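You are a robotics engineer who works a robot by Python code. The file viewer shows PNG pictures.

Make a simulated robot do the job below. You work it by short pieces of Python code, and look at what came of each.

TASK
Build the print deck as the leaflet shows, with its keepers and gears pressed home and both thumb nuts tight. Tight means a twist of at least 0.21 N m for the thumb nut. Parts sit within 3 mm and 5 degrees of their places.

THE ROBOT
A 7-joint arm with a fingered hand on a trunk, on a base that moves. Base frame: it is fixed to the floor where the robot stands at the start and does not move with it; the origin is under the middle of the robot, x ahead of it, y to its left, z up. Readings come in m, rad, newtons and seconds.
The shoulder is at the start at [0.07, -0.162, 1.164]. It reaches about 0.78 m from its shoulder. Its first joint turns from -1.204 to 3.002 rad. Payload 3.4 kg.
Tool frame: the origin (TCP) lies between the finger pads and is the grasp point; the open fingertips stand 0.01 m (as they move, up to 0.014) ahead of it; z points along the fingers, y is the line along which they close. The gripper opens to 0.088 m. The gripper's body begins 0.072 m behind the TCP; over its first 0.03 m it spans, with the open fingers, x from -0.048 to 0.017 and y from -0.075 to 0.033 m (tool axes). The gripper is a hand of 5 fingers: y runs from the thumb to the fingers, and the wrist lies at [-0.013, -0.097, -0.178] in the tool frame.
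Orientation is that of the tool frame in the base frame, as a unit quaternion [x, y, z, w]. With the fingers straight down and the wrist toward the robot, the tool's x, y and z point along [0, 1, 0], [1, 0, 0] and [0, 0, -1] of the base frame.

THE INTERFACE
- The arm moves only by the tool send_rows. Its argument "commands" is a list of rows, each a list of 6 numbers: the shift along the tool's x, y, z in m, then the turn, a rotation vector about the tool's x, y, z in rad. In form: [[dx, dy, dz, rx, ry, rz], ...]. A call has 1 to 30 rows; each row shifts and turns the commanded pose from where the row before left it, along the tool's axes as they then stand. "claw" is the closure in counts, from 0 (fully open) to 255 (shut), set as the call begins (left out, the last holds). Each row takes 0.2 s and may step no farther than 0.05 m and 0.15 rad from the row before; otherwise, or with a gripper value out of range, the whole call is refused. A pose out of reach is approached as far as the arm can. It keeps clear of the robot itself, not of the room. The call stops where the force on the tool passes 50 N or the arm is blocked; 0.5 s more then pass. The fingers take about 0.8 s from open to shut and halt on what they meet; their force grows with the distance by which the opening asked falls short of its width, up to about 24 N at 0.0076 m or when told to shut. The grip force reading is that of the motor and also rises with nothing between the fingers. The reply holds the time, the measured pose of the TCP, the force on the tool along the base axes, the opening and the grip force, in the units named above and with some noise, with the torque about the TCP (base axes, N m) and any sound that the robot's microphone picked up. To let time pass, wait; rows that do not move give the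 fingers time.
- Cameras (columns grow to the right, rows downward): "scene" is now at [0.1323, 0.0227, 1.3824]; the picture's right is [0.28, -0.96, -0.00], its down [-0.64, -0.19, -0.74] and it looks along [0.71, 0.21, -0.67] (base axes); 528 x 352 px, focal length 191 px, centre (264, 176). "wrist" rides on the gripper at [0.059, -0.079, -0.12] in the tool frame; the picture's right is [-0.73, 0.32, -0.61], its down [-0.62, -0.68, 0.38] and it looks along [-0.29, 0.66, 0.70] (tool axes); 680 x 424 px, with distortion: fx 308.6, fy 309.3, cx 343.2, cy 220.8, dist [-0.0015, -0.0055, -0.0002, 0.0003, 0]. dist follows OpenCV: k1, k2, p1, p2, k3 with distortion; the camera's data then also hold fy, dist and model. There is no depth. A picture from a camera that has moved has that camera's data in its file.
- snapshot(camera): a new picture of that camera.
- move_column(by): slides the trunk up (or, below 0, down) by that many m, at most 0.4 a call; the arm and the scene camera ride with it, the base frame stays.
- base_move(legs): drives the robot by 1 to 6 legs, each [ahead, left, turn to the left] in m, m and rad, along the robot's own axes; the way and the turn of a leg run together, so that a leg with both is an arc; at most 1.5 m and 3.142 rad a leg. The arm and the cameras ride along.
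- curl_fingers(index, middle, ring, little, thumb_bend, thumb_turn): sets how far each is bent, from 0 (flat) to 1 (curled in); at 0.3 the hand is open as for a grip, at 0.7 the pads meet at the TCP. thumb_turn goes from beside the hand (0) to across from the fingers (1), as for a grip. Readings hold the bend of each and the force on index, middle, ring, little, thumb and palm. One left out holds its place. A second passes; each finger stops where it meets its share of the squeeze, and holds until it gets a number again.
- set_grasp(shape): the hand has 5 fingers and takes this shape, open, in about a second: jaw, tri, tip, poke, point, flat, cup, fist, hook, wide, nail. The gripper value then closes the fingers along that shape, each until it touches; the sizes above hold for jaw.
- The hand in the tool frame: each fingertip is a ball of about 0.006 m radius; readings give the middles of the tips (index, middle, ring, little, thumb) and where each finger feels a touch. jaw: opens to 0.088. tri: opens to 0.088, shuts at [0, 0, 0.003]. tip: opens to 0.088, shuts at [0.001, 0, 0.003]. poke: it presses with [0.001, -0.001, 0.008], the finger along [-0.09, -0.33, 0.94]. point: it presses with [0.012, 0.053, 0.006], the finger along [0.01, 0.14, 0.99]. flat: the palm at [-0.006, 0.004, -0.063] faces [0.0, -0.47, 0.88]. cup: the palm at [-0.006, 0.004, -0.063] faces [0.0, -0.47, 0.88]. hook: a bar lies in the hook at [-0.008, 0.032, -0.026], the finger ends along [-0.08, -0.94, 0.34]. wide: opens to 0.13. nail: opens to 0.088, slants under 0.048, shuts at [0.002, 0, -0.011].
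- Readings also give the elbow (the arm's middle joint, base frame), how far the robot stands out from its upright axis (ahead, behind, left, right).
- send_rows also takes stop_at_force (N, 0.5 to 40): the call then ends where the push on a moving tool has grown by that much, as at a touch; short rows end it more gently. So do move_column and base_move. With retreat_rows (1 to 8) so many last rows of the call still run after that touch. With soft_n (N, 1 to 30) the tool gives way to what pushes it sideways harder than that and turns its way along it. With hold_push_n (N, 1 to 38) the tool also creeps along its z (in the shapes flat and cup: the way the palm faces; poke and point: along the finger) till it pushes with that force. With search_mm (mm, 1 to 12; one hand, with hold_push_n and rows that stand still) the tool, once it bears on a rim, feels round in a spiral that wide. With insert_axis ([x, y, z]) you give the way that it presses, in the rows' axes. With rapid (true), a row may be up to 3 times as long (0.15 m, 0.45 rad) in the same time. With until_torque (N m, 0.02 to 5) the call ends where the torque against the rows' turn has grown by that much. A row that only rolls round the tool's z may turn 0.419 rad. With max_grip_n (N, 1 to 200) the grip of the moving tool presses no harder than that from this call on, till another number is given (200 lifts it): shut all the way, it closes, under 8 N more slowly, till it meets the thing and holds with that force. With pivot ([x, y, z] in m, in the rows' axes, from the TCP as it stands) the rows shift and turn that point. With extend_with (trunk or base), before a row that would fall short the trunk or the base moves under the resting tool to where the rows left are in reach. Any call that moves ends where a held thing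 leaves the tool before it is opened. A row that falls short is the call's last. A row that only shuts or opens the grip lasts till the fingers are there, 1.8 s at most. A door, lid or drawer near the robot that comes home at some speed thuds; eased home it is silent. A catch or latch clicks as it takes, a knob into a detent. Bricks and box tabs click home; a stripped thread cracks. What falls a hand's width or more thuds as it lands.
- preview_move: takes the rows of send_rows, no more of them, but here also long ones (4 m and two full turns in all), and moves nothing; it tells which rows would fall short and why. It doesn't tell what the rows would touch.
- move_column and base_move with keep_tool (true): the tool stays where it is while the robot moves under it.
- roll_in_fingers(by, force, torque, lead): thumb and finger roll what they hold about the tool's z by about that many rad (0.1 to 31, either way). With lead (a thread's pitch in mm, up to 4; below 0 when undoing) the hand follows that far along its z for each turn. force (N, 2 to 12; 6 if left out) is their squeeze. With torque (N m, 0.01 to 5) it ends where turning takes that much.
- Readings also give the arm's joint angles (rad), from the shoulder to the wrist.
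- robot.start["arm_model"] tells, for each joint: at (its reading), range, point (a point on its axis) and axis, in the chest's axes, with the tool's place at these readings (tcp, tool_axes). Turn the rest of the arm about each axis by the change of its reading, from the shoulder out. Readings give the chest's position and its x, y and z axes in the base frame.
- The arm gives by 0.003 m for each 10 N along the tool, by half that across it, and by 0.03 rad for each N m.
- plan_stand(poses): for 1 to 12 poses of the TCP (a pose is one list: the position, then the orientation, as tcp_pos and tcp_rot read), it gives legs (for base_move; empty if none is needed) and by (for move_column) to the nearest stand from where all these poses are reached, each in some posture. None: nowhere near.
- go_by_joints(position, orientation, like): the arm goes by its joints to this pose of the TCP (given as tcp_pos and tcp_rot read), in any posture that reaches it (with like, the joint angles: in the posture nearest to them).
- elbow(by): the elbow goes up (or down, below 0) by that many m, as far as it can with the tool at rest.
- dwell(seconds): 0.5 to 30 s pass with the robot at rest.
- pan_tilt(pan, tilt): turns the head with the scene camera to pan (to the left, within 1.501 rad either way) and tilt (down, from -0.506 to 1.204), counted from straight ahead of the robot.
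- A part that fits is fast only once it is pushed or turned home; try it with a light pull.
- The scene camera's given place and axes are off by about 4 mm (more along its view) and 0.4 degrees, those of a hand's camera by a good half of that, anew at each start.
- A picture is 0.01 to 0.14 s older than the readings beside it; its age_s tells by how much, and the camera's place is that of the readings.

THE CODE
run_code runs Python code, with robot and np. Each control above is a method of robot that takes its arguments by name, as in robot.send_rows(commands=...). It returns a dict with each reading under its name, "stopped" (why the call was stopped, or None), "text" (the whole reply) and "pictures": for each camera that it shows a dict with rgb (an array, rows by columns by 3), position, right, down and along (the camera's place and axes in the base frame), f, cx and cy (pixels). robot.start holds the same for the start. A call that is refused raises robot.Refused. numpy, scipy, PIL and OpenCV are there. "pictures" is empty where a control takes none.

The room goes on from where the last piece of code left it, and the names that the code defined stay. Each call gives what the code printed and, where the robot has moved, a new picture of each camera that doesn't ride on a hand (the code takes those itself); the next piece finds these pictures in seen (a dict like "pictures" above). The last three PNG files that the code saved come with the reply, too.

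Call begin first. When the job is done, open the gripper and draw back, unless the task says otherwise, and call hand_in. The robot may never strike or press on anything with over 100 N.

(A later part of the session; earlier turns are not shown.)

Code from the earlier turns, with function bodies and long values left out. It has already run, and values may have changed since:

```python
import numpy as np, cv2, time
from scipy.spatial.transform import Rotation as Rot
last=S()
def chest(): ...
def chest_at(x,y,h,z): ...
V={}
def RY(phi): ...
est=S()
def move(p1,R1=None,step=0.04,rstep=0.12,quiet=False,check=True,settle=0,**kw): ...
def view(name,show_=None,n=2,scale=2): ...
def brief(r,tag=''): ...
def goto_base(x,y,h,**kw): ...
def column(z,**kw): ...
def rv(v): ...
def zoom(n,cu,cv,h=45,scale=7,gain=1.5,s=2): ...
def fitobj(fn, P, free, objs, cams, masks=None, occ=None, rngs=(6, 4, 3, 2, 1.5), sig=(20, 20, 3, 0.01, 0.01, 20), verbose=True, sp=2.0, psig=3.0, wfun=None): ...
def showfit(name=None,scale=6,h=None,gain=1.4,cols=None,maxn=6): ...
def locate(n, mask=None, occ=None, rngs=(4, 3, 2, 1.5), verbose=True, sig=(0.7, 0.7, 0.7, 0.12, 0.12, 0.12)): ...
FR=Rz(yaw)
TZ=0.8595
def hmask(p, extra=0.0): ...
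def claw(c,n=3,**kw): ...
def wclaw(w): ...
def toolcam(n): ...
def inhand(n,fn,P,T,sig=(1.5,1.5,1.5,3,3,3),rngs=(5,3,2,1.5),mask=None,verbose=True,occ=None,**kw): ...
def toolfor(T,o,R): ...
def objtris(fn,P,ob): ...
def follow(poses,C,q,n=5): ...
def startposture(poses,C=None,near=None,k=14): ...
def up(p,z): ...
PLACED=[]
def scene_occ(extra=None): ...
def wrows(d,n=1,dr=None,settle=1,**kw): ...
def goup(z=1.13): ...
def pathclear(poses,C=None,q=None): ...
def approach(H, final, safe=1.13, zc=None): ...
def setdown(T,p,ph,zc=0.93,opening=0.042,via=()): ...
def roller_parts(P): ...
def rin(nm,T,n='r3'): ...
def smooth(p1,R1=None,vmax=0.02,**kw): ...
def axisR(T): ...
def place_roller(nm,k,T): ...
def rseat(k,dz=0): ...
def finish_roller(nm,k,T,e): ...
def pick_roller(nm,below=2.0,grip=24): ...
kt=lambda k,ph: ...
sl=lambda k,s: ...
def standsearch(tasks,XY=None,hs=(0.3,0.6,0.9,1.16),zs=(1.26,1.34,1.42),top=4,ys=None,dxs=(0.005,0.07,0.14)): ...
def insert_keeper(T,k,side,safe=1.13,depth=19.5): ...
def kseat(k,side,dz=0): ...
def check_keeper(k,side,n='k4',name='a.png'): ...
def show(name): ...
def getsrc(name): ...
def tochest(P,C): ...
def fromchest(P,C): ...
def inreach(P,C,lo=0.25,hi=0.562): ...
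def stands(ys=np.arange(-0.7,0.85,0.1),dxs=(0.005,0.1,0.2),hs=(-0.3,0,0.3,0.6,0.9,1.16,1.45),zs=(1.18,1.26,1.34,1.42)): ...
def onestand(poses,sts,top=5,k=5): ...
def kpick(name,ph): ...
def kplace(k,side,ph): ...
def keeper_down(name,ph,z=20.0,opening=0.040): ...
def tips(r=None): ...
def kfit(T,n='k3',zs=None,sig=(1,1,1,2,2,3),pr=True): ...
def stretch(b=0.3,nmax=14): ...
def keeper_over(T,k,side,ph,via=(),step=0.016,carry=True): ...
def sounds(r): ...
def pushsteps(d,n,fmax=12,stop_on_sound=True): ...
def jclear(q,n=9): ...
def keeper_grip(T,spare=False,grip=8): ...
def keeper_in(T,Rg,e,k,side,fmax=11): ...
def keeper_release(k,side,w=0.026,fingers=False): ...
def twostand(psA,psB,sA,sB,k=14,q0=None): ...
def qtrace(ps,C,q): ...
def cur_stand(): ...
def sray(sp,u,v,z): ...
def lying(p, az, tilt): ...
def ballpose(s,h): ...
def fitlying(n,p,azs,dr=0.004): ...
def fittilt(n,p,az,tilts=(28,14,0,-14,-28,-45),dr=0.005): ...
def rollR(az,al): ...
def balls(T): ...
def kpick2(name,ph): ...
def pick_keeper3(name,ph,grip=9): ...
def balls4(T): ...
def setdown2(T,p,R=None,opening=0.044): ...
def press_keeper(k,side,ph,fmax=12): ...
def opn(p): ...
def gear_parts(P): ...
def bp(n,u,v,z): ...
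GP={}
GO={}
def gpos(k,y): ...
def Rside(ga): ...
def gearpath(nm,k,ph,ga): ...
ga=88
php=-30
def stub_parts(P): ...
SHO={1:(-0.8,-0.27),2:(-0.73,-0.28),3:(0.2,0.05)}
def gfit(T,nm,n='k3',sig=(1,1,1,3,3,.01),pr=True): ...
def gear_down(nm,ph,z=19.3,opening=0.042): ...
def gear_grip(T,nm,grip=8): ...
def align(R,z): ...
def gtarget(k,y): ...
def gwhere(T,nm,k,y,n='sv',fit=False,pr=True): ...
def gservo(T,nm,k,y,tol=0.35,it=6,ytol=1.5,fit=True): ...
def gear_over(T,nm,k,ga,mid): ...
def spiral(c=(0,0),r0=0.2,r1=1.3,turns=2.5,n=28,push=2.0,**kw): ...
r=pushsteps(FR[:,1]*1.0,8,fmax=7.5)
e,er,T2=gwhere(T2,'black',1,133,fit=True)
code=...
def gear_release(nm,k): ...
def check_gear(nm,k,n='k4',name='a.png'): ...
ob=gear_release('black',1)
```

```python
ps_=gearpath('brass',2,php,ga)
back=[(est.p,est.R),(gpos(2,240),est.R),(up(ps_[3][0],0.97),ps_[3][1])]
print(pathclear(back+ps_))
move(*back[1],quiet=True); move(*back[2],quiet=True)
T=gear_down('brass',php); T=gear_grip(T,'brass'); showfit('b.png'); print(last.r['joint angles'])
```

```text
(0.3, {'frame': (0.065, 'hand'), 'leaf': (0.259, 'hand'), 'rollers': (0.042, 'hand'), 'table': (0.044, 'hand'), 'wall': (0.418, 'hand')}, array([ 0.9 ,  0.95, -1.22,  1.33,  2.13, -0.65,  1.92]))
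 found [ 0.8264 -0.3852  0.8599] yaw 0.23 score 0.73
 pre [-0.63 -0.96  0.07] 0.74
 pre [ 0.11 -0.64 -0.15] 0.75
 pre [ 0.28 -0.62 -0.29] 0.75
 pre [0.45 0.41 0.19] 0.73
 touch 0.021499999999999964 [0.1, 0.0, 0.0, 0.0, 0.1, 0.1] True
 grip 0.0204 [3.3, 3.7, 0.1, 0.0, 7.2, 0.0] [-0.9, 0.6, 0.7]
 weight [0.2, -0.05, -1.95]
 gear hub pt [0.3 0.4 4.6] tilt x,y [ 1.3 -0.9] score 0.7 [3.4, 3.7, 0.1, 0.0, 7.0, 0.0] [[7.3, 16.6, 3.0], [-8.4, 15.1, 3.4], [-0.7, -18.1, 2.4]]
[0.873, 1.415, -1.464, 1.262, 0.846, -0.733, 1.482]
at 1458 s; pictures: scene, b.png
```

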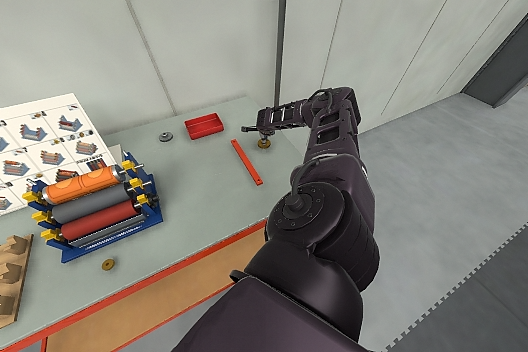

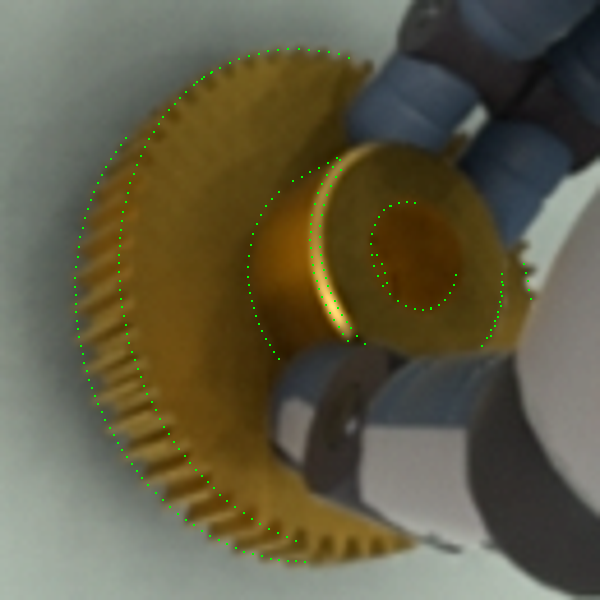

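```python
r=wrows([0,0,-13],n=6,settle=0,stop_at_force=3); print(r['tcp_pos'][2]-TZ,r['contact_force'])
claw(wclaw(0.030),3,max_grip_n=12)
def gear_grip2(T,nm,grip=12):
    for i in range(7):
        r=wrows([0,0,-0.8],settle=2); ff=r['finger forces']
        if ff[0]+ff[1]+ff[4]>2.0: break
    print(' touch',r['tcp_pos'][2]-TZ,ff,r['mean force'])
    r=claw(255,5,max_grip_n=grip); print(' grip',r['gripper_width'],r['finger forces'],r['contact_force'])
    r=wrows([0,0,11],n=4,settle=3); print(' weight',r.get('mean force'))
    return gfit((np.array([0,-0.001,0.0185]),T[1]),nm,sig=(2,2,1,3,3,.01))
T=gear_grip2(T,'brass')
move(est.p+[0,0.0,0.02],step=0.01,quiet=True); T=gfit(T,'brass')
move(est.p+[-0.06,0.18,0.0],step=0.012,quiet=True); T=gfit(T,'brass'); showfit('b.png')
```

```text
0.021399999999999975 [0.0, 0.8, -0.9]
 touch 0.021299999999999986 [0.1, 0.9, 0.1, 0.0, 3.0, 0.1] [-0.17, 0.28, 3.29]
 grip 0.0154 [5.5, 6.5, 0.0, 0.0, 16.8, 0.0] [-2.4, 0.5, 5.4]
 weight [0.6, -0.6, -0.28]
 gear hub pt [-0.5  0.9  2.4] tilt x,y [-1.5 -1.8] score 0.37 [6.6, 5.9, 0.1, 0.1, 13.6, 0.0] [[7.0, 13.7, 2.5], [-7.1, 15.7, 2.9], [0.3, -8.8, 2.0]]
 gear hub pt [-0.5  0.2  1.9] tilt x,y [-1.6 -0. ] score 0.26 [4.3, 5.6, 0.0, 0.1, 11.4, 0.0] [[6.9, 13.1, 2.5], [-7.4, 15.1, 3.6], [0.3, -8.8, 2.0]]
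 gear hub pt [-0.6  0.6  3.2] tilt x,y [-0. -1.] score 0.3 [4.0, 5.1, 0.0, 0.1, 9.1, 0.0] [[7.1, 13.4, 2.5], [-7.4, 15.1, 3.6], [0.3, -8.8, 2.0]]
at 1471 s; pictures: scene, b.png
```

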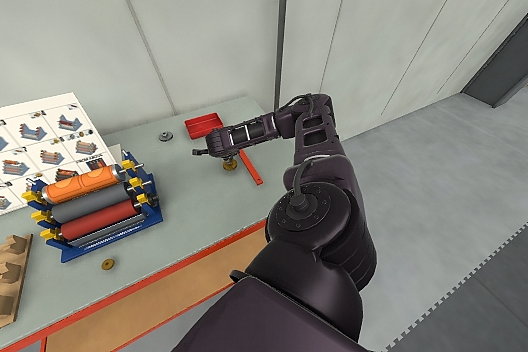

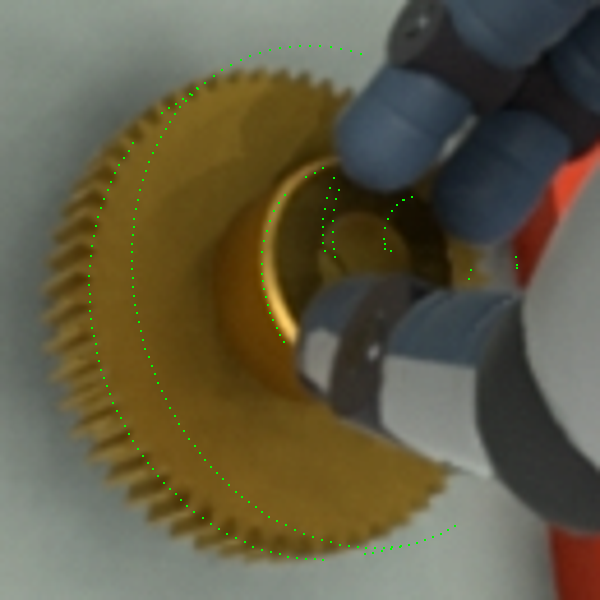

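```python
print(last.r['text']); res=[]
for z in (20,24,28):
    for y in (-4,0,4):
        for x in (-3,3):
            T1=(np.array([x,y,z])/1000,T[1])
            try:
                for i in range(2): T1=inhand('k3',gear_parts,GP['brass'],T1,sig=(4,4,4,8,8,.01),mask=hmask('k3',0.0008),verbose=False,rngs=(6,4,2))
            except Exception as ex_: continue
            res.append((fitobj.score,T1,fitobj.SS))
res.sort(key=lambda a:-a[0])
for sc,T1,_ in res[:4]: print(round(sc,2),(T1[0]*1000).round(1),(-T1[1][:,2]).round(2),balls(T1))
fitobj.SS=res[0][2]; showfit('b.png'); zoom('k3',630,560,90,5).save('a.png')
```

```text
clock: 1470.9
tcp_pos: [0.7674, -0.2067, 0.9084]
tcp_rot: [0.865, 0.502, 0.001, 0.0]
contact_force: [0.4, 0.8, -2.3]
torque: [-0.02, -0.02, -0.04]
gripper_width: 0.0142
finger_force: 12.2
shape: tri
bend: [0.65, 0.62, 1.0, 1.0, 0.66, 1.0]
finger forces: [4.0, 5.1, 0.0, 0.1, 9.1, 0.0]
fingertips: [[0.0071, 0.0134, 0.0025], [-0.0074, 0.0151, 0.0036], [-0.022, -0.0042, -0.0552], [-0.0309, -0.0055, -0.0578], [0.0003, -0.0088, 0.002]]
touch: [[0.0039, 0.0141, 0.0087], [-0.0042, 0.0132, 0.0091], -, -, [-0.0022, -0.0115, 0.0083]]
joint angles: [0.974, 1.262, -1.429, 1.756, 0.628, -1.311, 1.871]
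elbow: [0.5455, -0.3708, 1.1916]
joints allow a turn about the tool's z of: [0.175, -1.047]
trunk travel left (down, up): [-0.745, 0.195]
robot x, y, heading: [0.1505, -0.1005, 0.595]
stands out: [0.479, 0.261, 0.261, 0.514]
chest position: [0.1545, -0.0999, 1.2566]
chest axes: [[0.827, 0.5622, -0.0006], [-0.5622, 0.827, 0.0027], [0.002, -0.0019, 1.0]]
head pan, tilt: [-1.056, 0.916]
0.65 [ 0.2  0.8 29.6] [-0.01 -0.01  1.  ] [[13.9, -0.5, 27.2], [8.2, -13.9, 26.0], [-8.7, 4.6, 27.5]]
0.64 [ 0.2  0.8 29.4] [-0.02 -0.01  1.  ] [[13.9, -0.6, 27.2], [8.2, -14.0, 25.8], [-8.7, 4.6, 27.4]]
0.64 [ 0.2  0.8 29.6] [-0.01 -0.01  1.  ] [[13.9, -0.5, 27.3], [8.2, -13.9, 26.0], [-8.7, 4.6, 27.5]]
0.63 [ 0.2  0.9 29.6] [-0.02 -0.01  1.  ] [[13.9, -0.5, 27.3], [8.2, -13.9, 26.0], [-8.7, 4.7, 27.5]]
at 1471 s; pictures: b.png, a.png
```

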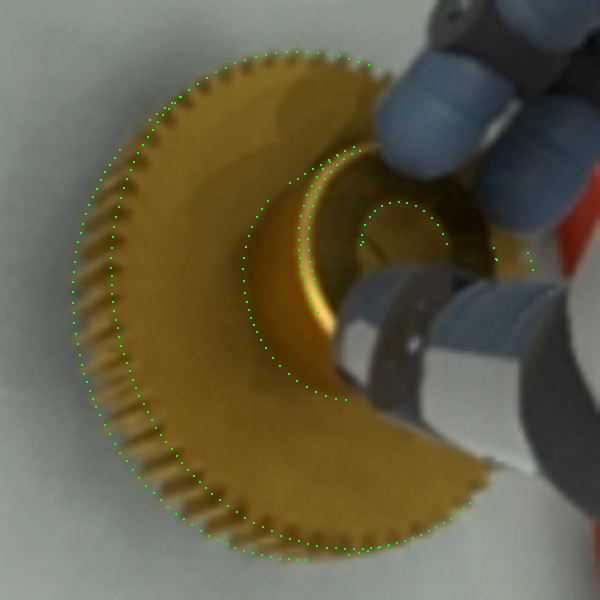

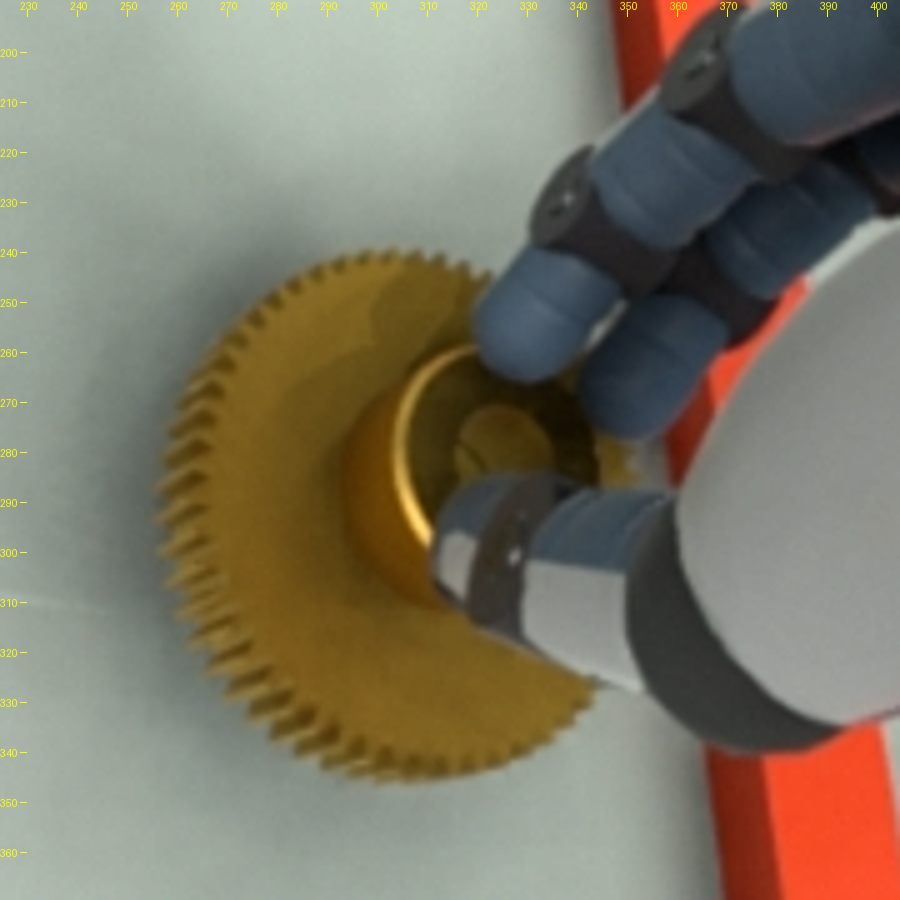

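```python
r=wrows([0,0,-24],n=12,settle=0,stop_at_force=2); print(r['tcp_pos'][2]-TZ,r['contact_force'],r['stopped'])
claw(wclaw(0.042),4); GO['brass']=up(est.p,TZ); wrows([0,0,35],n=3)
T=gear_down('brass',php,z=21.0); showfit('b.png')
```

```text
0.031200000000000006 [-1.3, 0.1, -0.2] stopped in row 11: the force on the tool changed by as much as was asked; the commanded pose now lies on the row's line, as far along as the tool got
 found [ 0.7693 -0.2063  0.8597] yaw 8.54 score 0.8
 pre [-0.82 -0.81  0.12] 0.7
 pre [ 0.25 -0.66  0.85] 0.68
 pre [-0.48  0.56 -0.22] 0.7
 pre [-0.15  0.3  -0.11] 0.72
at 1482 s; pictures: scene, b.png
```

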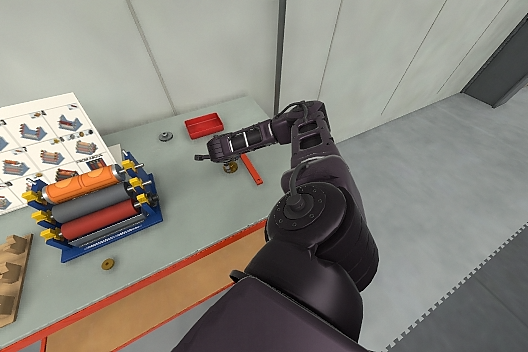

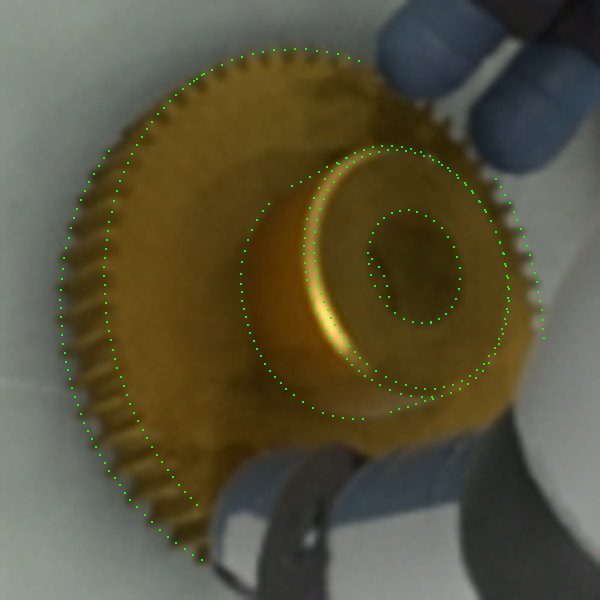

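```python
def touch(r=None): return [l for l in (r or last.r)['text'].split('\n') if l.startswith('touch')]
r=claw(wclaw(0.032),3); print(r['finger forces'],touch())
for i in range(6):
    r=wrows([0,0,-0.7],settle=2); ff=r['finger forces']; print(round(r['tcp_pos'][2]-TZ,4),ff,touch(),tips())
    if ff[0]+ff[1]+ff[4]>0.9: break
view('k2'); T=inhand('k2',gear_parts,GP['brass'],T,sig=(1,1,2,.3,.3,.01),mask=hmask('k2',0.0008))
r=claw(255,5,max_grip_n=8); print(' grip',r['gripper_width'],r['finger forces'],r['contact_force'],touch(),tips())
```

```text
[0.0, 0.1, 0.0, 0.0, 0.0, 0.1] []
0.0209 [0.0, 0.0, 0.0, 0.1, 0.0, 0.0] [] [[6.3, 22.3, 3.1], [-7.4, 22.0, 3.6], [0.3, -21.9, 2.9]]
0.022 [0.0, 0.0, 0.0, 0.1, 0.0, 0.0] [] [[6.3, 22.3, 3.1], [-7.4, 22.0, 3.6], [0.3, -21.9, 2.9]]
0.0217 [0.0, 0.1, 0.1, 0.1, 1.0, 0.0] ['touch: [-, -, -, -, [0.0035, -0.0262, 0.0096]]'] [[6.3, 22.3, 3.1], [-7.4, 22.0, 3.6], [0.3, -21.9, 2.9]]
 fit score 0.69 [(472, 0.49)] {}
 inhand [ 0.77 -0.86 18.87] d [ 0.92 -0.65 -2.02  0.2   0.15 -0.  ] sd [0.17 0.23 0.37 0.24 0.25 0.01]
 grip 0.0182 [4.0, 3.4, 0.0, 0.2, 10.1, 0.0] [-0.9, -0.2, 1.1] ['touch: [[0.0063, 0.0126, 0.0026], [-0.0074, 0.0108, 0.0037], -, -, [0.0005, -0.0139, 0.0046]]'] [[6.9, 16.1, 2.9], [-7.4, 15.1, 3.0], [0.1, -16.6, 3.2]]
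at 1488 s; pictures: scene
```

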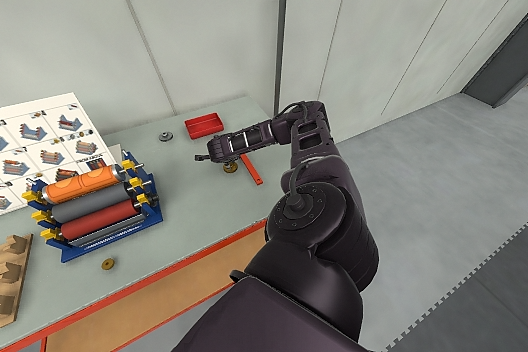

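```python
r=wrows([0,0,12],n=4,settle=3); print(r['mean force']); T=gfit((np.array([0,0,0.0188]),T[1]),'brass'); assert fitobj.score>0.55
R1=Rside(ga); w_=Rot.from_matrix(R1@est.R.T).as_rotvec(); R0=est.R.copy()
move(np.array([0.75,-0.16,0.91]),rv(w_*0.35)@R0,step=0.01,rstep=0.05,quiet=True); T=gfit(T,'brass'); assert fitobj.score>0.5
move(np.array([0.74,-0.11,0.925]),rv(w_*0.7)@R0,step=0.01,rstep=0.05,quiet=True); T=gfit(T,'brass'); assert fitobj.score>0.5
move(np.array([0.745,-0.06,0.935]),R1,step=0.01,rstep=0.05,quiet=True,settle=1); T=gfit(T,'brass'); showfit('b.png'); print(touch())
```

```text
[-0.47, 0.01, -2.04]
 gear hub pt [0.5 0.8 3.8] tilt x,y [ 1.  -3.9] score 0.56 [4.0, 3.3, 0.0, 0.1, 7.5, 0.0] [[6.9, 16.1, 2.9], [-7.4, 15.1, 3.0], [0.1, -16.6, 3.2]]
 gear hub pt [ 0.9 -0.5  2.8] tilt x,y [-1.4 -0.1] score 0.7 [4.2, 5.3, 0.1, 0.0, 7.5, 0.1] [[6.9, 16.1, 2.9], [-6.8, 15.1, 3.0], [-0.3, -16.6, 2.8]]
 gear hub pt [ 1.  -0.5  2.6] tilt x,y [-2.  1.] score 0.77 [4.4, 5.6, 0.0, 0.0, 7.1, 0.1] [[6.9, 16.1, 2.9], [-6.8, 15.1, 3.0], [0.6, -16.1, 3.5]]
 gear hub pt [ 1.3 -0.8  2.1] tilt x,y [-1.4  0.6] score 0.75 [4.7, 5.6, 0.0, 0.0, 7.3, 0.0] [[6.9, 16.1, 2.9], [-6.8, 15.1, 3.0], [0.6, -16.1, 3.5]]
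['touch: [[0.0057, 0.0118, 0.0027], [-0.0045, 0.0122, 0.0037], -, -, [-0.0002, -0.0121, 0.0025]]']
at 1498 s; pictures: scene, b.png
```

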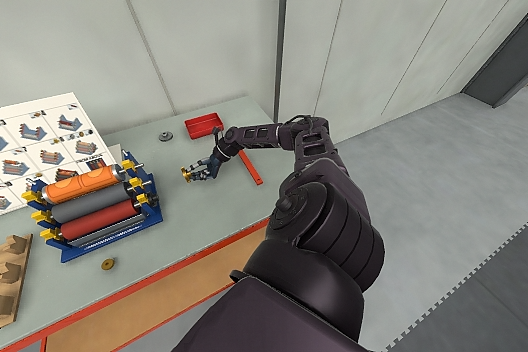

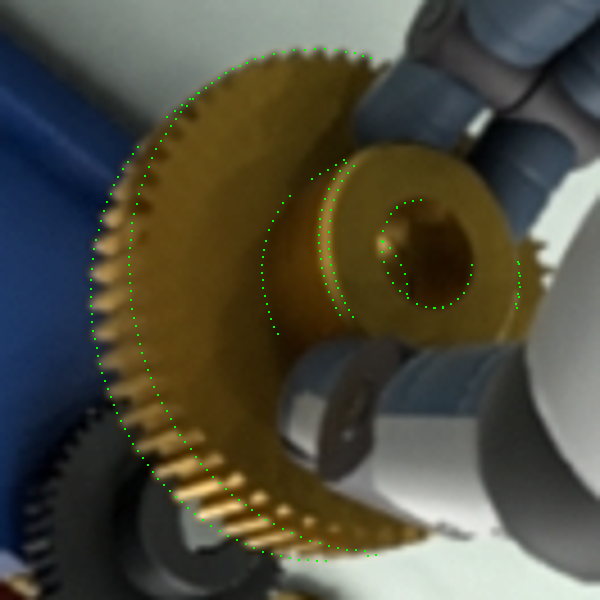

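```python
def gcal(T,nm,n='k3',hub=(0,0.4,2.6)):
    T0_=(np.array(hub)/1000-T[1]@np.array([0,0,0.016]),T[1]); P=GP[nm]
    for i in range(2):
        P,ob=fitobj(gear_parts,P,['R','rh'],[T0_],[toolcam(n)],[hmask(n,0.0008)],sig=(.15,.15,.15,3,3,.01),rngs=(4,3,2,1.5),verbose=i==1)
        T0_=(np.array(hub)/1000-ob[0][1]@np.array([0,0,0.016]),ob[0][1])
    print(((ob[0][0]+ob[0][1]@np.array([0,0,0.016]))*1000).round(2),np.degrees(np.arcsin(-ob[0][1][:2,2])).round(1)); return P,ob[0]
P_,T1=gcal(T,'brass'); showfit('b.png')
```

```text
fit score 0.62 [(324, 0.53)] {'R': 28.84, 'rh': 12.48}
[0.61 0.13 2.7 ] [-5.9  3.3]
at 1498 s; pictures: b.png
```

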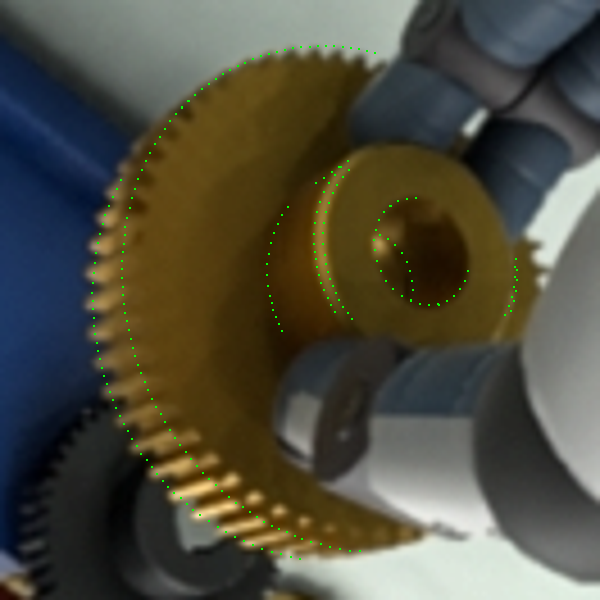

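```python
SHO[2]=(0.1,0.5); SHO[3]=(0.9,0.8)
Rg=align(R1@T[1],-FR[:,1]); Pt,Rt=toolfor(T,gtarget(2,172),Rg)
move(Pt-FR[:,1]*0.03,Rt,step=0.012,quiet=True); move(Pt,Rt,step=0.012,settle=1,quiet=True,stop_at_force=3)
T=gfit(T,'brass',sig=(.7,.7,.5,2,2,.01))
e,er,T=gservo(T,'brass',2,158.5,tol=0.35,ytol=1.0,fit=False)
r=wrows(FR[:,1]*8,n=4,settle=0,stop_at_force=2); brief(r)
e,er,T2=gwhere(T,'brass',2,155.4,fit=True); zoom('sv',650,560,100,4).save('a.png')
```

```text
gear hub pt [ 1.3 -0.8  2.1] tilt x,y [-1.4  0.7] score 0.72 [5.0, 5.1, 0.0, 0.0, 7.4, 0.1] [[6.9, 16.1, 2.9], [-6.8, 15.1, 3.0], [0.6, -16.1, 3.5]]
  off [  1.56 -12.89  -0.32] deg [-0.12 -0.    0.02] | loc [ 0.56  0.2  -0.6  -0.02  0.16  0.08] F [0.1, 0.4, -2.8]
  off [-1.06 -0.85  0.31] deg [-0.07 -0.    0.06] | loc [-0.25 -0.11 -0.45 -0.1   0.13  0.07] F [-0.1, 0.2, -2.9]
  off [-0.03 -0.09  0.08] deg [-0.09  0.    0.06] | loc [ 0.3  -0.17 -0.17 -0.12  0.13  0.04] F [0.0, 0.3, -3.2]
 t=1504.9 p=[0.7435, 0.0411, 0.9596] F=[1.8, -0.7, -1.3] T=[-0.04, 0.01, 0.0] w=0.0193 ff=[4.9, 4.4, 0.0, 0.0, 7.8, 0.0] stop=stopped in row 3: the force on the tool changed by as much as was asked; the commanded pose now lies on the row's line, as far along as the tool got
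   > touch: [[0.0063, 0.0117, 0.0032], [-0.0067, 0.0116, 0.0027], -, -, [-0.0001, -0.013, 0.0016]]
   > stopped in row 3: the force on the tool changed by as much as was asked; the commanded pose now lies on the row's line, as far along as the tool got
   inhand 0.72 [ 0.02  0.09 -0.09  1.1   0.93 -0.  ]
  off [-0.02 -1.76  0.24] deg [ 1.08 -0.   -0.86] | loc [ 0.67 -0.46 -1.05 -0.14  0.03  0.1 ] F [1.8, -0.7, -1.3]
at 1505 s; pictures: scene, a.png
```

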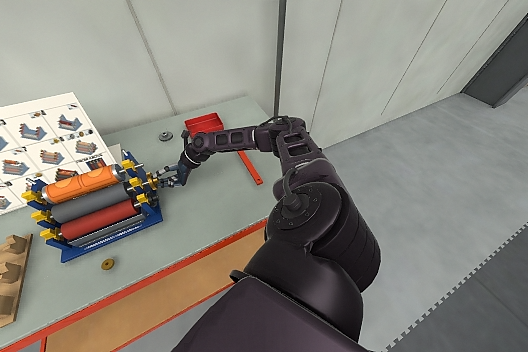

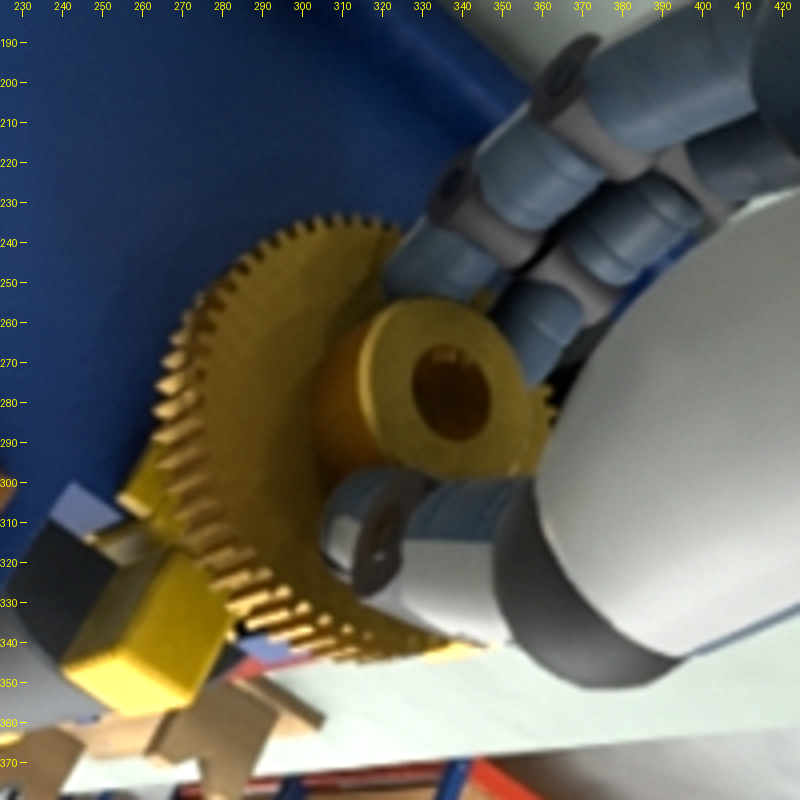

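```python
c_=est.R.T@FR@np.array([0.7,0,0.6]); r=spiral(c=c_[:2],n=20,turns=2,r1=1.0,push=2.5)
e,er,T2=gwhere(T2,'brass',2,155.4,fit=True); zoom('sv',650,560,100,4).save('a.png')
```

```text
t=1509.3 p=[0.7435, 0.0571, 0.959] F=[-1.0, -0.5, -4.3] T=[-0.06, -0.05, -0.01] w=0.0201 ff=[5.9, 5.4, 0.0, 0.0, 6.9, 0.0] stop=None
   > touch: [[0.0059, 0.0124, 0.0026], [-0.0071, 0.0122, 0.0027], -, -, [-0.0007, -0.012, 0.0022]]
 sank 16.0
   inhand 0.77 [-0.45  0.11 -0.17 -0.69  0.77 -0.  ]
  off [ 0.76 13.43  1.01] deg [ 0.42  0.   -1.65] | loc [ 1.13 -0.79  0.32 -0.01  0.09  0.09] F [-1.0, -0.5, -4.3]
at 1509 s; pictures: scene, a.png
```

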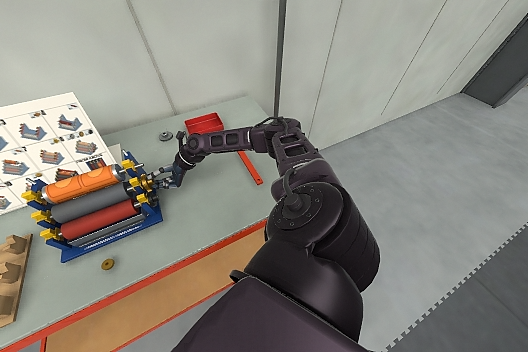

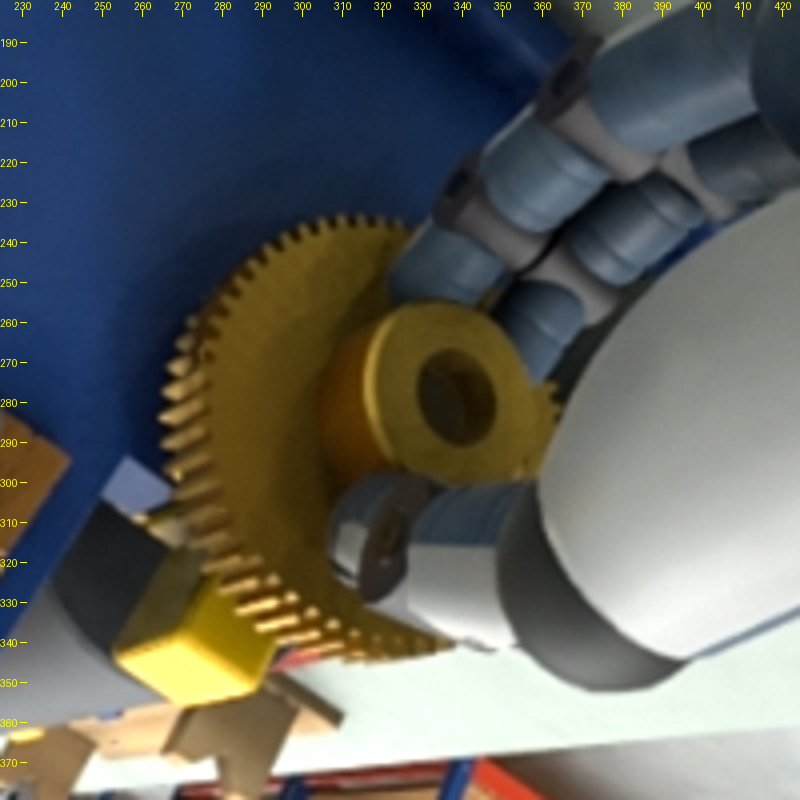

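```python
wrows([-0.4,0,-0.8],settle=1)
r=pushsteps(FR[:,1]*1.2,11,fmax=7.5)
e,er,T2=gwhere(T2,'brass',2,133,fit=True); zoom('sv',650,560,100,4).save('a.png')
```

```text
1 [0.7442 0.0574 0.9588] [ 0.3 -0.4 -2.2] [5.4, 4.1, 0.0, 0.1, 7.1, 0.0] [] 
   2 [0.7429 0.0578 0.9604] [ 1.5 -0.5 -1.5] [5.8, 3.9, 0.0, 0.0, 7.1, 0.0] [] 
   3 [0.7426 0.0606 0.9589] [ 0.8 -1.3 -1.5] [5.4, 4.0, 0.0, 0.0, 7.3, 0.0] [] 
   4 [0.7434 0.0608 0.9586] [ 1.2 -0.8 -2.4] [5.5, 4.8, 0.0, 0.0, 6.9, 0.0] [] 
   5 [0.7441 0.062  0.9592] [ 0.9 -0.8 -2.2] [5.4, 4.7, 0.1, 0.0, 7.2, 0.0] [] 
   6 [0.7442 0.0617 0.9591] [ 0.2 -2.4 -1.5] [5.2, 4.7, 0.0, 0.0, 7.8, 0.0] ['heard: snap'] 
   inhand 0.68 [ 0.09 -0.32 -0.16 -0.1  -0.74 -0.  ]
  off [ 0.49 -3.21  0.75] deg [ 0.4   0.   -0.92] | loc [ 0.72 -0.99 -0.09 -0.01  0.07  0.03] F [0.7, -3.2, -2.0]
at 1514 s; pictures: scene, a.png
```

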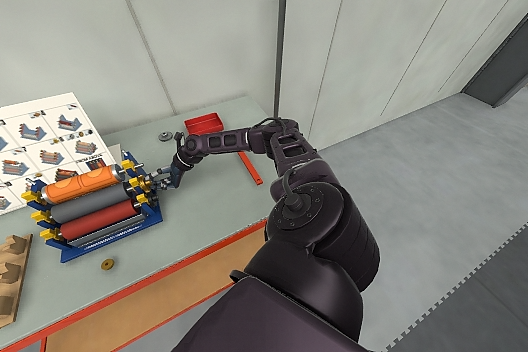

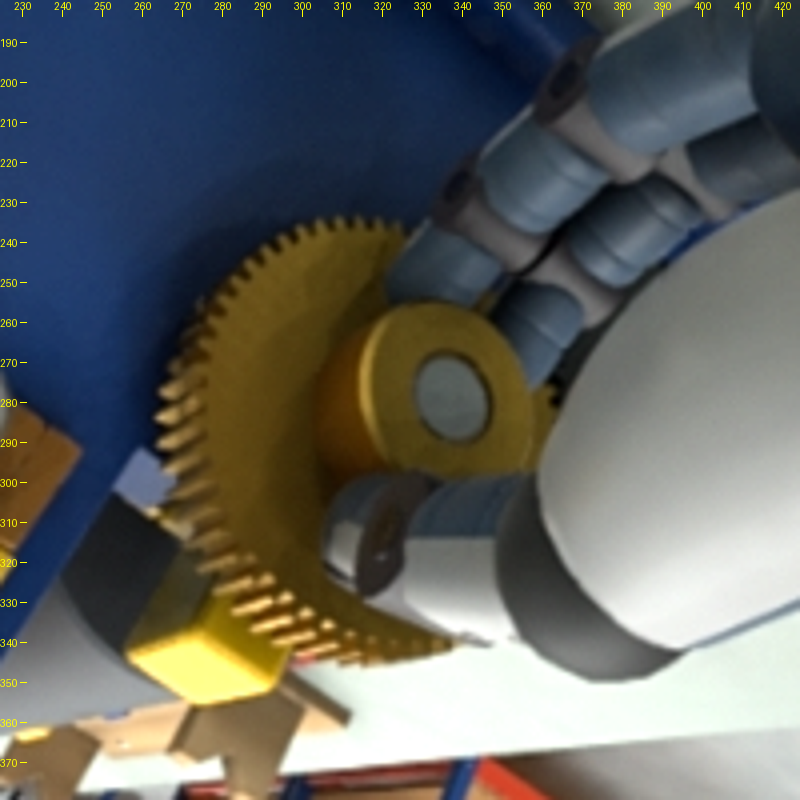

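```python
ob=gear_release('brass',2); show(V['k4'],'b.png',2); PLACED.append((gear_parts,GP['brass'],ob))
```

```text
1 [0.7441 0.0618 0.9592] [ 1.5 -3.7 -2.7] [5.8, 5.1, 0.0, 0.1, 8.0, 0.0] [] 
 pull 5 [ 1.38  2.63 -1.04] [5.0, 3.9, 0.0, 0.0, 7.4, 0.0] [0.7433, 0.0607, 0.9587]
None
 gear brass [   0.15 -134.62    0.42] tilt [ 0.33  0.   -0.83] score 0.67
at 1523 s; pictures: scene, a.png, b.png
```

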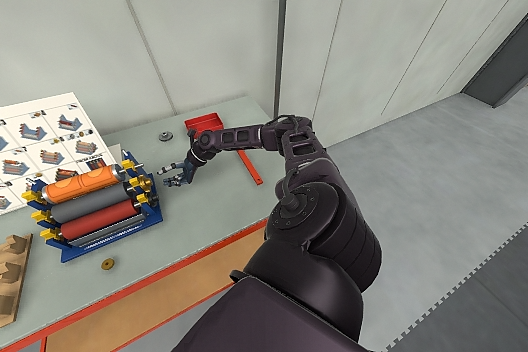

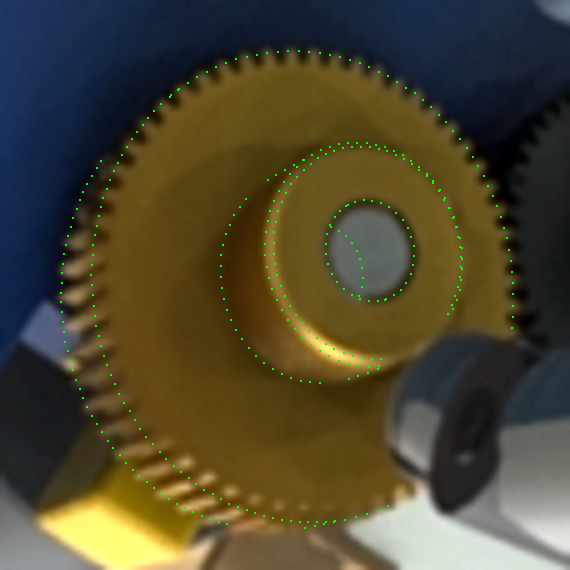

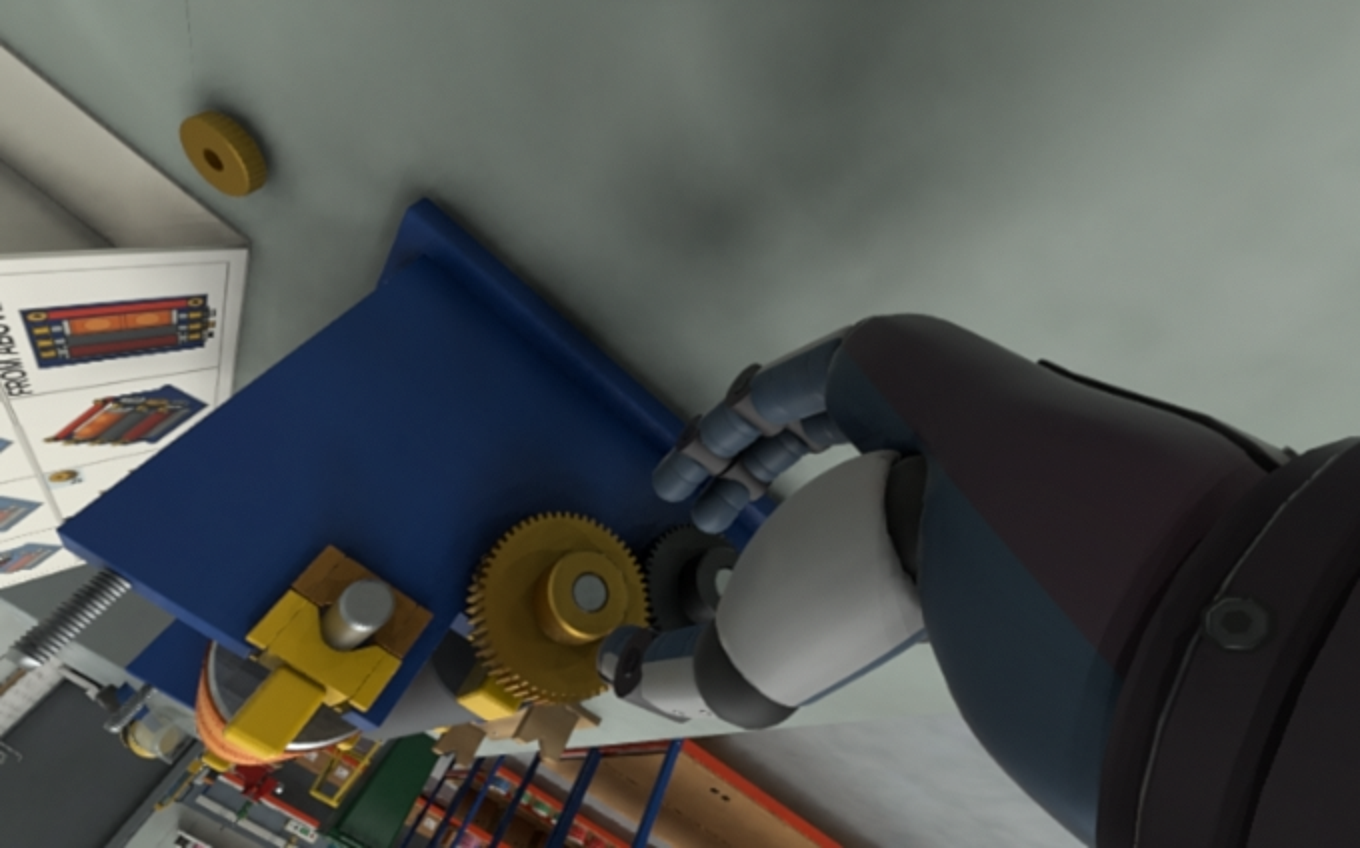

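```python
move(gpos(2,260)+[0,0,0.03],est.R,quiet=True); move(np.array([0.76,-0.1,1.13]),RY(-10),quiet=True)
g=GO['grey']; res=[]
for ph in (-15,0,15):
    R=RY(ph); y_=R[:,1]; D0=up(g-y_*0.026,TZ+0.0215); D1=D0-y_*0.085; g1=up(D1+y_*0.032,TZ+0.019)
    ps_=[(up(D1,1.05),R),(up(D0,0.92),R),(D0,R),(D1,R),(g1,R),(up(g1,0.92),R)]
    for s in [(0.229,y,h,z) for y in (-0.1,-0.05,0,0.05) for h in (1.0,1.16,1.35) for z in (1.06,1.1,1.14,1.18)]:
        C_=chest_at(*s)
        if not all(inreach(a,C_) for a in ps_): continue
        q,m_=startposture(ps_,C_,k=6)
        if q is not None and m_>0.1: res.append((m_,s,ph,q.round(2).tolist(),ps_))
res.sort(key=lambda a:-a[0])
for a in res[:6]: print(a[:4],pathclear(a[4],chest_at(*a[1]),np.array(a[3]))[1]); print(qtrace(a[4],chest_at(*a[1]),a[3])[[2,4]])
```

```text
(0.39, (0.229, 0, 1.16, 1.14), 0, [0.49, 2.06, -0.82, 1.43, -1.58, 0.91, -2.27]) {'frame': (0.021, 'cam'), 'leaf': (0.11, 'cam'), 'rollers': (0.063, 'cam'), 'table': (0.059, 'hand'), 'wall': (0.195, 'hand')}
[[ 0.43  1.45 -0.58  0.74 -1.85  0.81 -2.61]
 [-0.03  1.81 -0.78  1.22 -1.66  0.47 -2.07]]
(0.38, (0.229, 0, 1.16, 1.1), 0, [0.32, 2.18, -0.75, 1.37, -1.36, 0.87, -2.38]) {'frame': (0.021, 'cam'), 'leaf': (0.11, 'cam'), 'rollers': (0.063, 'cam'), 'table': (0.059, 'hand'), 'wall': (0.195, 'hand')}
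[[-0.6   1.69  0.11  0.8  -1.48  0.72 -2.58]
 [-0.09  1.94 -0.79  1.26 -1.46  0.44 -2.17]]
(0.37, (0.229, 0.05, 1.16, 1.14), -15, [0.24, 2.16, -0.81, 1.4, -1.49, 0.87, -2.01]) {'frame': (0.019, 'fore'), 'leaf': (0.081, 'cam'), 'rollers': (0.049, 'fore'), 'table': (0.059, 'hand'), 'wall': (0.195, 'hand')}
[[ 0.16  1.43 -0.23  0.72 -2.05  0.92 -2.36]
 [-0.32  1.9  -0.7   1.2  -1.59  0.47 -1.77]]
(0.37, (0.229, -0.1, 1.35, 1.1), 0, [0.33, 2.2, -0.82, 1.33, -1.38, 0.9, -2.25]) {'frame': (0.021, 'cam'), 'leaf': (0.11, 'cam'), 'rollers': (0.063, 'cam'), 'table': (0.059, 'hand'), 'wall': (0.195, 'hand')}
[[ 0.02  1.59 -0.32  0.73 -1.72  0.84 -2.48]
 [-0.12  1.97 -0.89  1.22 -1.39  0.44 -2.05]]
(0.36, (0.229, 0.05, 1.16, 1.1), -15, [0.23, 2.21, -0.75, 1.35, -1.4, 0.93, -2.11]) {'frame': (0.019, 'fore'), 'leaf': (0.081, 'cam'), 'rollers': (0.049, 'fore'), 'table': (0.059, 'hand'), 'wall': (0.195, 'hand')}
[[-0.41  1.67 -0.06  0.78 -1.64  0.81 -2.31]
 [-0.07  1.93 -0.8   1.24 -1.59  0.59 -1.87]]
(0.35, (0.229, -0.05, 1.16, 1.06), 0, [0.12, 2.21, -0.51, 1.28, -1.29, 0.97, -2.36]) {'frame': (0.021, 'cam'), 'leaf': (0.11, 'cam'), 'rollers': (0.063, 'cam'), 'table': (0.059, 'hand'), 'wall': (0.195, 'hand')}
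[[-0.69  1.88  0.01  0.8  -1.25  0.71 -2.53]
 [-0.1   1.94 -0.54  1.26 -1.57  0.67 -2.12]]
at 1528 s; pictures: scene
```

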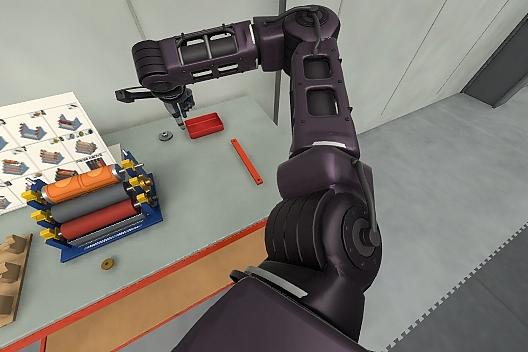

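```python
res=[]
for ph in (12,22):
    R=RY(ph); y_=R[:,1]; D0=up(g-y_*0.026,TZ+0.0215); D1=D0-y_*0.085; g1=up(D1+y_*0.032,TZ+0.019)
    for ga_ in (88,55):
        R1=Rside(ga_); Rm=rv(Rot.from_matrix(R1@R.T).as_rotvec()*0.5)@R
        ps_=[(up(D1,1.05),R),(up(D0,0.92),R),(D0,R),(D1,R),(g1,R),(up(g1,0.92),R),(np.array([0.89,-0.06,0.94]),Rm),(gpos(3,240),R1),(gpos(3,150),R1)]
        for s in [(0.229,y,h,z) for y in (-0.2,-0.15,-0.1,-0.05,0) for h in (1.0,1.16,1.35) for z in (1.1,1.14,1.18)]:
            C_=chest_at(*s)
            if not all(inreach(a,C_) for a in ps_): continue
            q,m_=startposture(ps_,C_,k=6)
            if q is not None and m_>0.1: res.append((m_,s,ph,ga_,q.round(2).tolist(),ps_))
res.sort(key=lambda a:-a[0])
for a in res[:6]: print(a[:5],pathclear(a[5],chest_at(*a[1]),np.array(a[4]))[1]); print(qtrace(a[5],chest_at(*a[1]),a[4])[[2,4,6,8]])
```

```text
(0.12, (0.229, -0.1, 1.35, 1.1), 12, 88, [0.58, 2.16, -0.92, 1.3, -1.37, 0.91, -2.58]) {'frame': (0.054, 'cam'), 'leaf': (0.135, 'cam'), 'rollers': (0.042, 'hand'), 'table': (0.059, 'hand'), 'wall': (0.188, 'hand')}
[[ 0.49  1.61 -0.85  0.68 -1.43  0.75 -2.86]
 [ 0.26  1.91 -1.13  1.19 -1.28  0.41 -2.5 ]
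 [ 0.77  2.16 -1.5   1.3  -0.53  0.9  -2.37]
 [ 0.86  2.32 -1.5   1.89  0.03  0.6  -1.73]]
(0.12, (0.229, -0.05, 1.35, 1.1), 12, 55, [-0.2, 2.44, -1.43, 1.29, -2.6, -0.56, -0.66]) {'frame': (0.054, 'cam'), 'leaf': (0.135, 'cam'), 'rollers': (0.042, 'hand'), 'table': (0.059, 'hand'), 'wall': (0.188, 'hand')}
[[-0.73  1.89 -0.93  0.68 -2.67 -0.53 -0.54]
 [-0.28  2.04 -1.23  1.18 -2.55 -0.26 -0.81]
 [ 0.18  2.21 -1.8   1.4  -2.25 -0.84 -0.51]
 [ 0.33  2.41 -1.68  2.06 -1.79 -0.82 -0.3 ]]
(0.11, (0.229, -0.05, 1.16, 1.1), 12, 88, [0.98, 1.81, -0.72, 1.32, -1.82, 1.31, -2.62]) {'frame': (0.054, 'cam'), 'leaf': (0.135, 'cam'), 'rollers': (0.042, 'hand'), 'table': (0.059, 'hand'), 'wall': (0.188, 'hand')}
[[ 0.87  1.44 -0.87  0.73 -1.79  0.88 -2.87]
 [ 0.59  1.74 -1.    1.21 -1.69  0.69 -2.48]
 [ 0.87  2.03 -1.32  1.3  -0.81  1.02 -2.25]
 [ 0.94  2.19 -1.4   1.89 -0.26  0.65 -1.51]]
(0.11, (0.229, -0.05, 1.16, 1.14), 12, 88, [1.46, 1.79, -1.18, 1.38, -1.93, 1.3, -2.6]) {'frame': (0.054, 'cam'), 'leaf': (0.135, 'cam'), 'rollers': (0.042, 'hand'), 'table': (0.059, 'hand'), 'wall': (0.188, 'hand')}
[[ 1.2   1.42 -1.53  0.66 -1.5   0.7  -2.89]
 [ 1.19  1.66 -1.58  1.18 -1.79  0.66 -2.46]
 [ 1.36  1.97 -1.6   1.29 -1.11  1.1  -2.15]
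 [ 1.39  2.14 -1.68  1.88 -0.66  0.7  -1.25]]
(0.11, (0.229, -0.05, 1.16, 1.1), 12, 55, [0.98, 1.81, -0.72, 1.32, -1.82, 1.31, -2.62]) {'frame': (0.054, 'cam'), 'leaf': (0.135, 'cam'), 'rollers': (0.042, 'hand'), 'table': (0.059, 'hand'), 'wall': (0.188, 'hand')}
[[ 0.87  1.44 -0.87  0.73 -1.79  0.88 -2.87]
 [ 0.59  1.74 -1.    1.21 -1.69  0.69 -2.48]
 [ 1.02  2.13 -1.48  1.49 -0.78  0.7  -2.47]
 [ 1.11  2.25 -1.56  2.11 -0.34  0.19 -1.96]]
(0.11, (0.229, -0.05, 1.16, 1.14), 12, 55, [1.46, 1.79, -1.18, 1.38, -1.93, 1.3, -2.6]) {'frame': (0.054, 'cam'), 'leaf': (0.135, 'cam'), 'rollers': (0.042, 'hand'), 'table': (0.059, 'hand'), 'wall': (0.188, 'hand')}
[[ 1.2   1.42 -1.53  0.66 -1.5   0.7  -2.89]
 [ 1.19  1.66 -1.58  1.18 -1.79  0.66 -2.46]
 [ 1.43  2.1  -1.7   1.47 -1.09  0.78 -2.35]
 [ 1.36  2.21 -1.78  2.08 -0.79  0.19 -1.64]]
at 1528 s; pictures: none, as the robot has not moved
```

```python
goto_base(0.19,-0.03,1.16); goto_base(0.228,-0.03,1.16); print(est.p)
column(1.14,keep_tool=True); print(est.p)
def dragpose(gxy,ph,gap=0.032): R=RY(ph); return up(np.array([gxy[0],gxy[1],0])-R[:,1]*gap,TZ+0.0225),R
def dragpath(g):
    pts=[np.array(g[:2])]; phs=[5,10,20,30,35]; L=[0.05,0.04,0.04,0.04,0.04]
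    for a,l in zip(phs,L): pts.append(pts[-1]-l*np.array([np.cos(np.radians(a)),np.sin(np.radians(a))]))
    return [dragpose(g,5,0.026)]+[dragpose(p,a) for p,a in zip(pts[1:],phs)],pts[-1]
dp_,gend=dragpath(g); print(gend)
ps_=[(up(dp_[2][0],1.07),RY(5)),(up(dp_[0][0],0.925),RY(5))]+dp_+[(up(dp_[-1][0],1.0),dp_[-1][1])]
q,m_=startposture(ps_,k=30,near=np.array(last.r['joint angles'])); print(q,m_,last.r['joint angles'],jclear(q)); print(pathclear(ps_,chest(),q)[:2]); print(qtrace(ps_,chest(),q))
```

```text
base [0.1902, -0.0291, 1.157] [0.7062, 0.2964, 1.128] None
base [0.2319, -0.0289, 1.158] [0.7473, 0.294, 1.1287] None
[0.7473 0.294  1.1287]
column [0.2326, -0.0297, 1.1411] [0.7454, 0.2939, 1.1306] None
[0.7454 0.2939 1.1306]
[ 0.8788 -0.0693]
[ 0.608   2.0537 -0.7813  1.4714  1.5295 -1.0061  0.7883] 0.1 [2.609, 0.941, -2.426, 1.766, 1.466, -1.41, 1.401] {'frame': (-0.012, 'hand'), 'leaf': (0.099, 'hand'), 'rollers': (-0.015, 'hand'), 'table': (0.118, 'hand'), 'wall': (0.287, 'hand')}
(0.1, {'frame': (0.041, 'cam'), 'leaf': (0.121, 'cam'), 'rollers': (0.047, 'cam'), 'table': (0.062, 'hand'), 'wall': (0.192, 'hand')})
[[ 0.61  2.05 -0.78  1.47  1.53 -1.01  0.79]
 [ 0.59  1.49 -0.6   0.82  1.25 -0.92  0.47]
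 [ 0.53  1.43 -0.63  0.77  1.28 -0.82  0.48]
 [ 0.14  1.78 -0.82  1.26  1.39 -0.54  1.  ]
 [ 0.15  1.92 -1.01  1.49  1.26 -0.35  1.22]
 [ 0.27  2.02 -1.23  1.64  1.07 -0.17  1.3 ]
 [ 0.42  2.08 -1.44  1.72  0.92 -0.01  1.25]
 [ 0.57  2.16 -1.62  1.8   0.84  0.06  1.17]
 [ 0.12  2.47 -1.43  1.83  0.89  0.4   1.4 ]]
at 1534 s; pictures: scene
```

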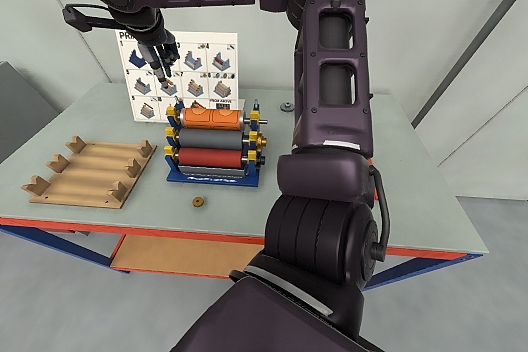

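```python
goup(1.17)
for tgt,ph in [((0.88,-0.08,1.17),5),((0.88,-0.08,1.12),5),((0.9,-0.05,1.15),20)]:
    print(follow([(est.p,est.R),(np.array(tgt),RY(ph))],chest(),last.r['joint angles']))
print(follow([(est.p,est.R),(np.array([0.88,-0.05,1.17]),RY(5))]+ps_,chest(),last.r['joint angles']))
```

```text
(-1, array([ 2.7773,  0.9955, -2.5356,  1.6984,  1.5215, -1.3837,  1.2449]))
(-1, array([ 2.7695,  1.007 , -2.5356,  1.7154,  1.5073, -1.3837,  1.2593]))
(-1, array([ 2.7812,  1.0043, -2.5356,  1.7033,  1.52  , -1.3837,  1.2145]))
(-1, array([ 2.7723,  0.9846, -2.5356,  1.6942,  1.5262, -1.3837,  1.2505]))
at 1535 s; pictures: scene
```

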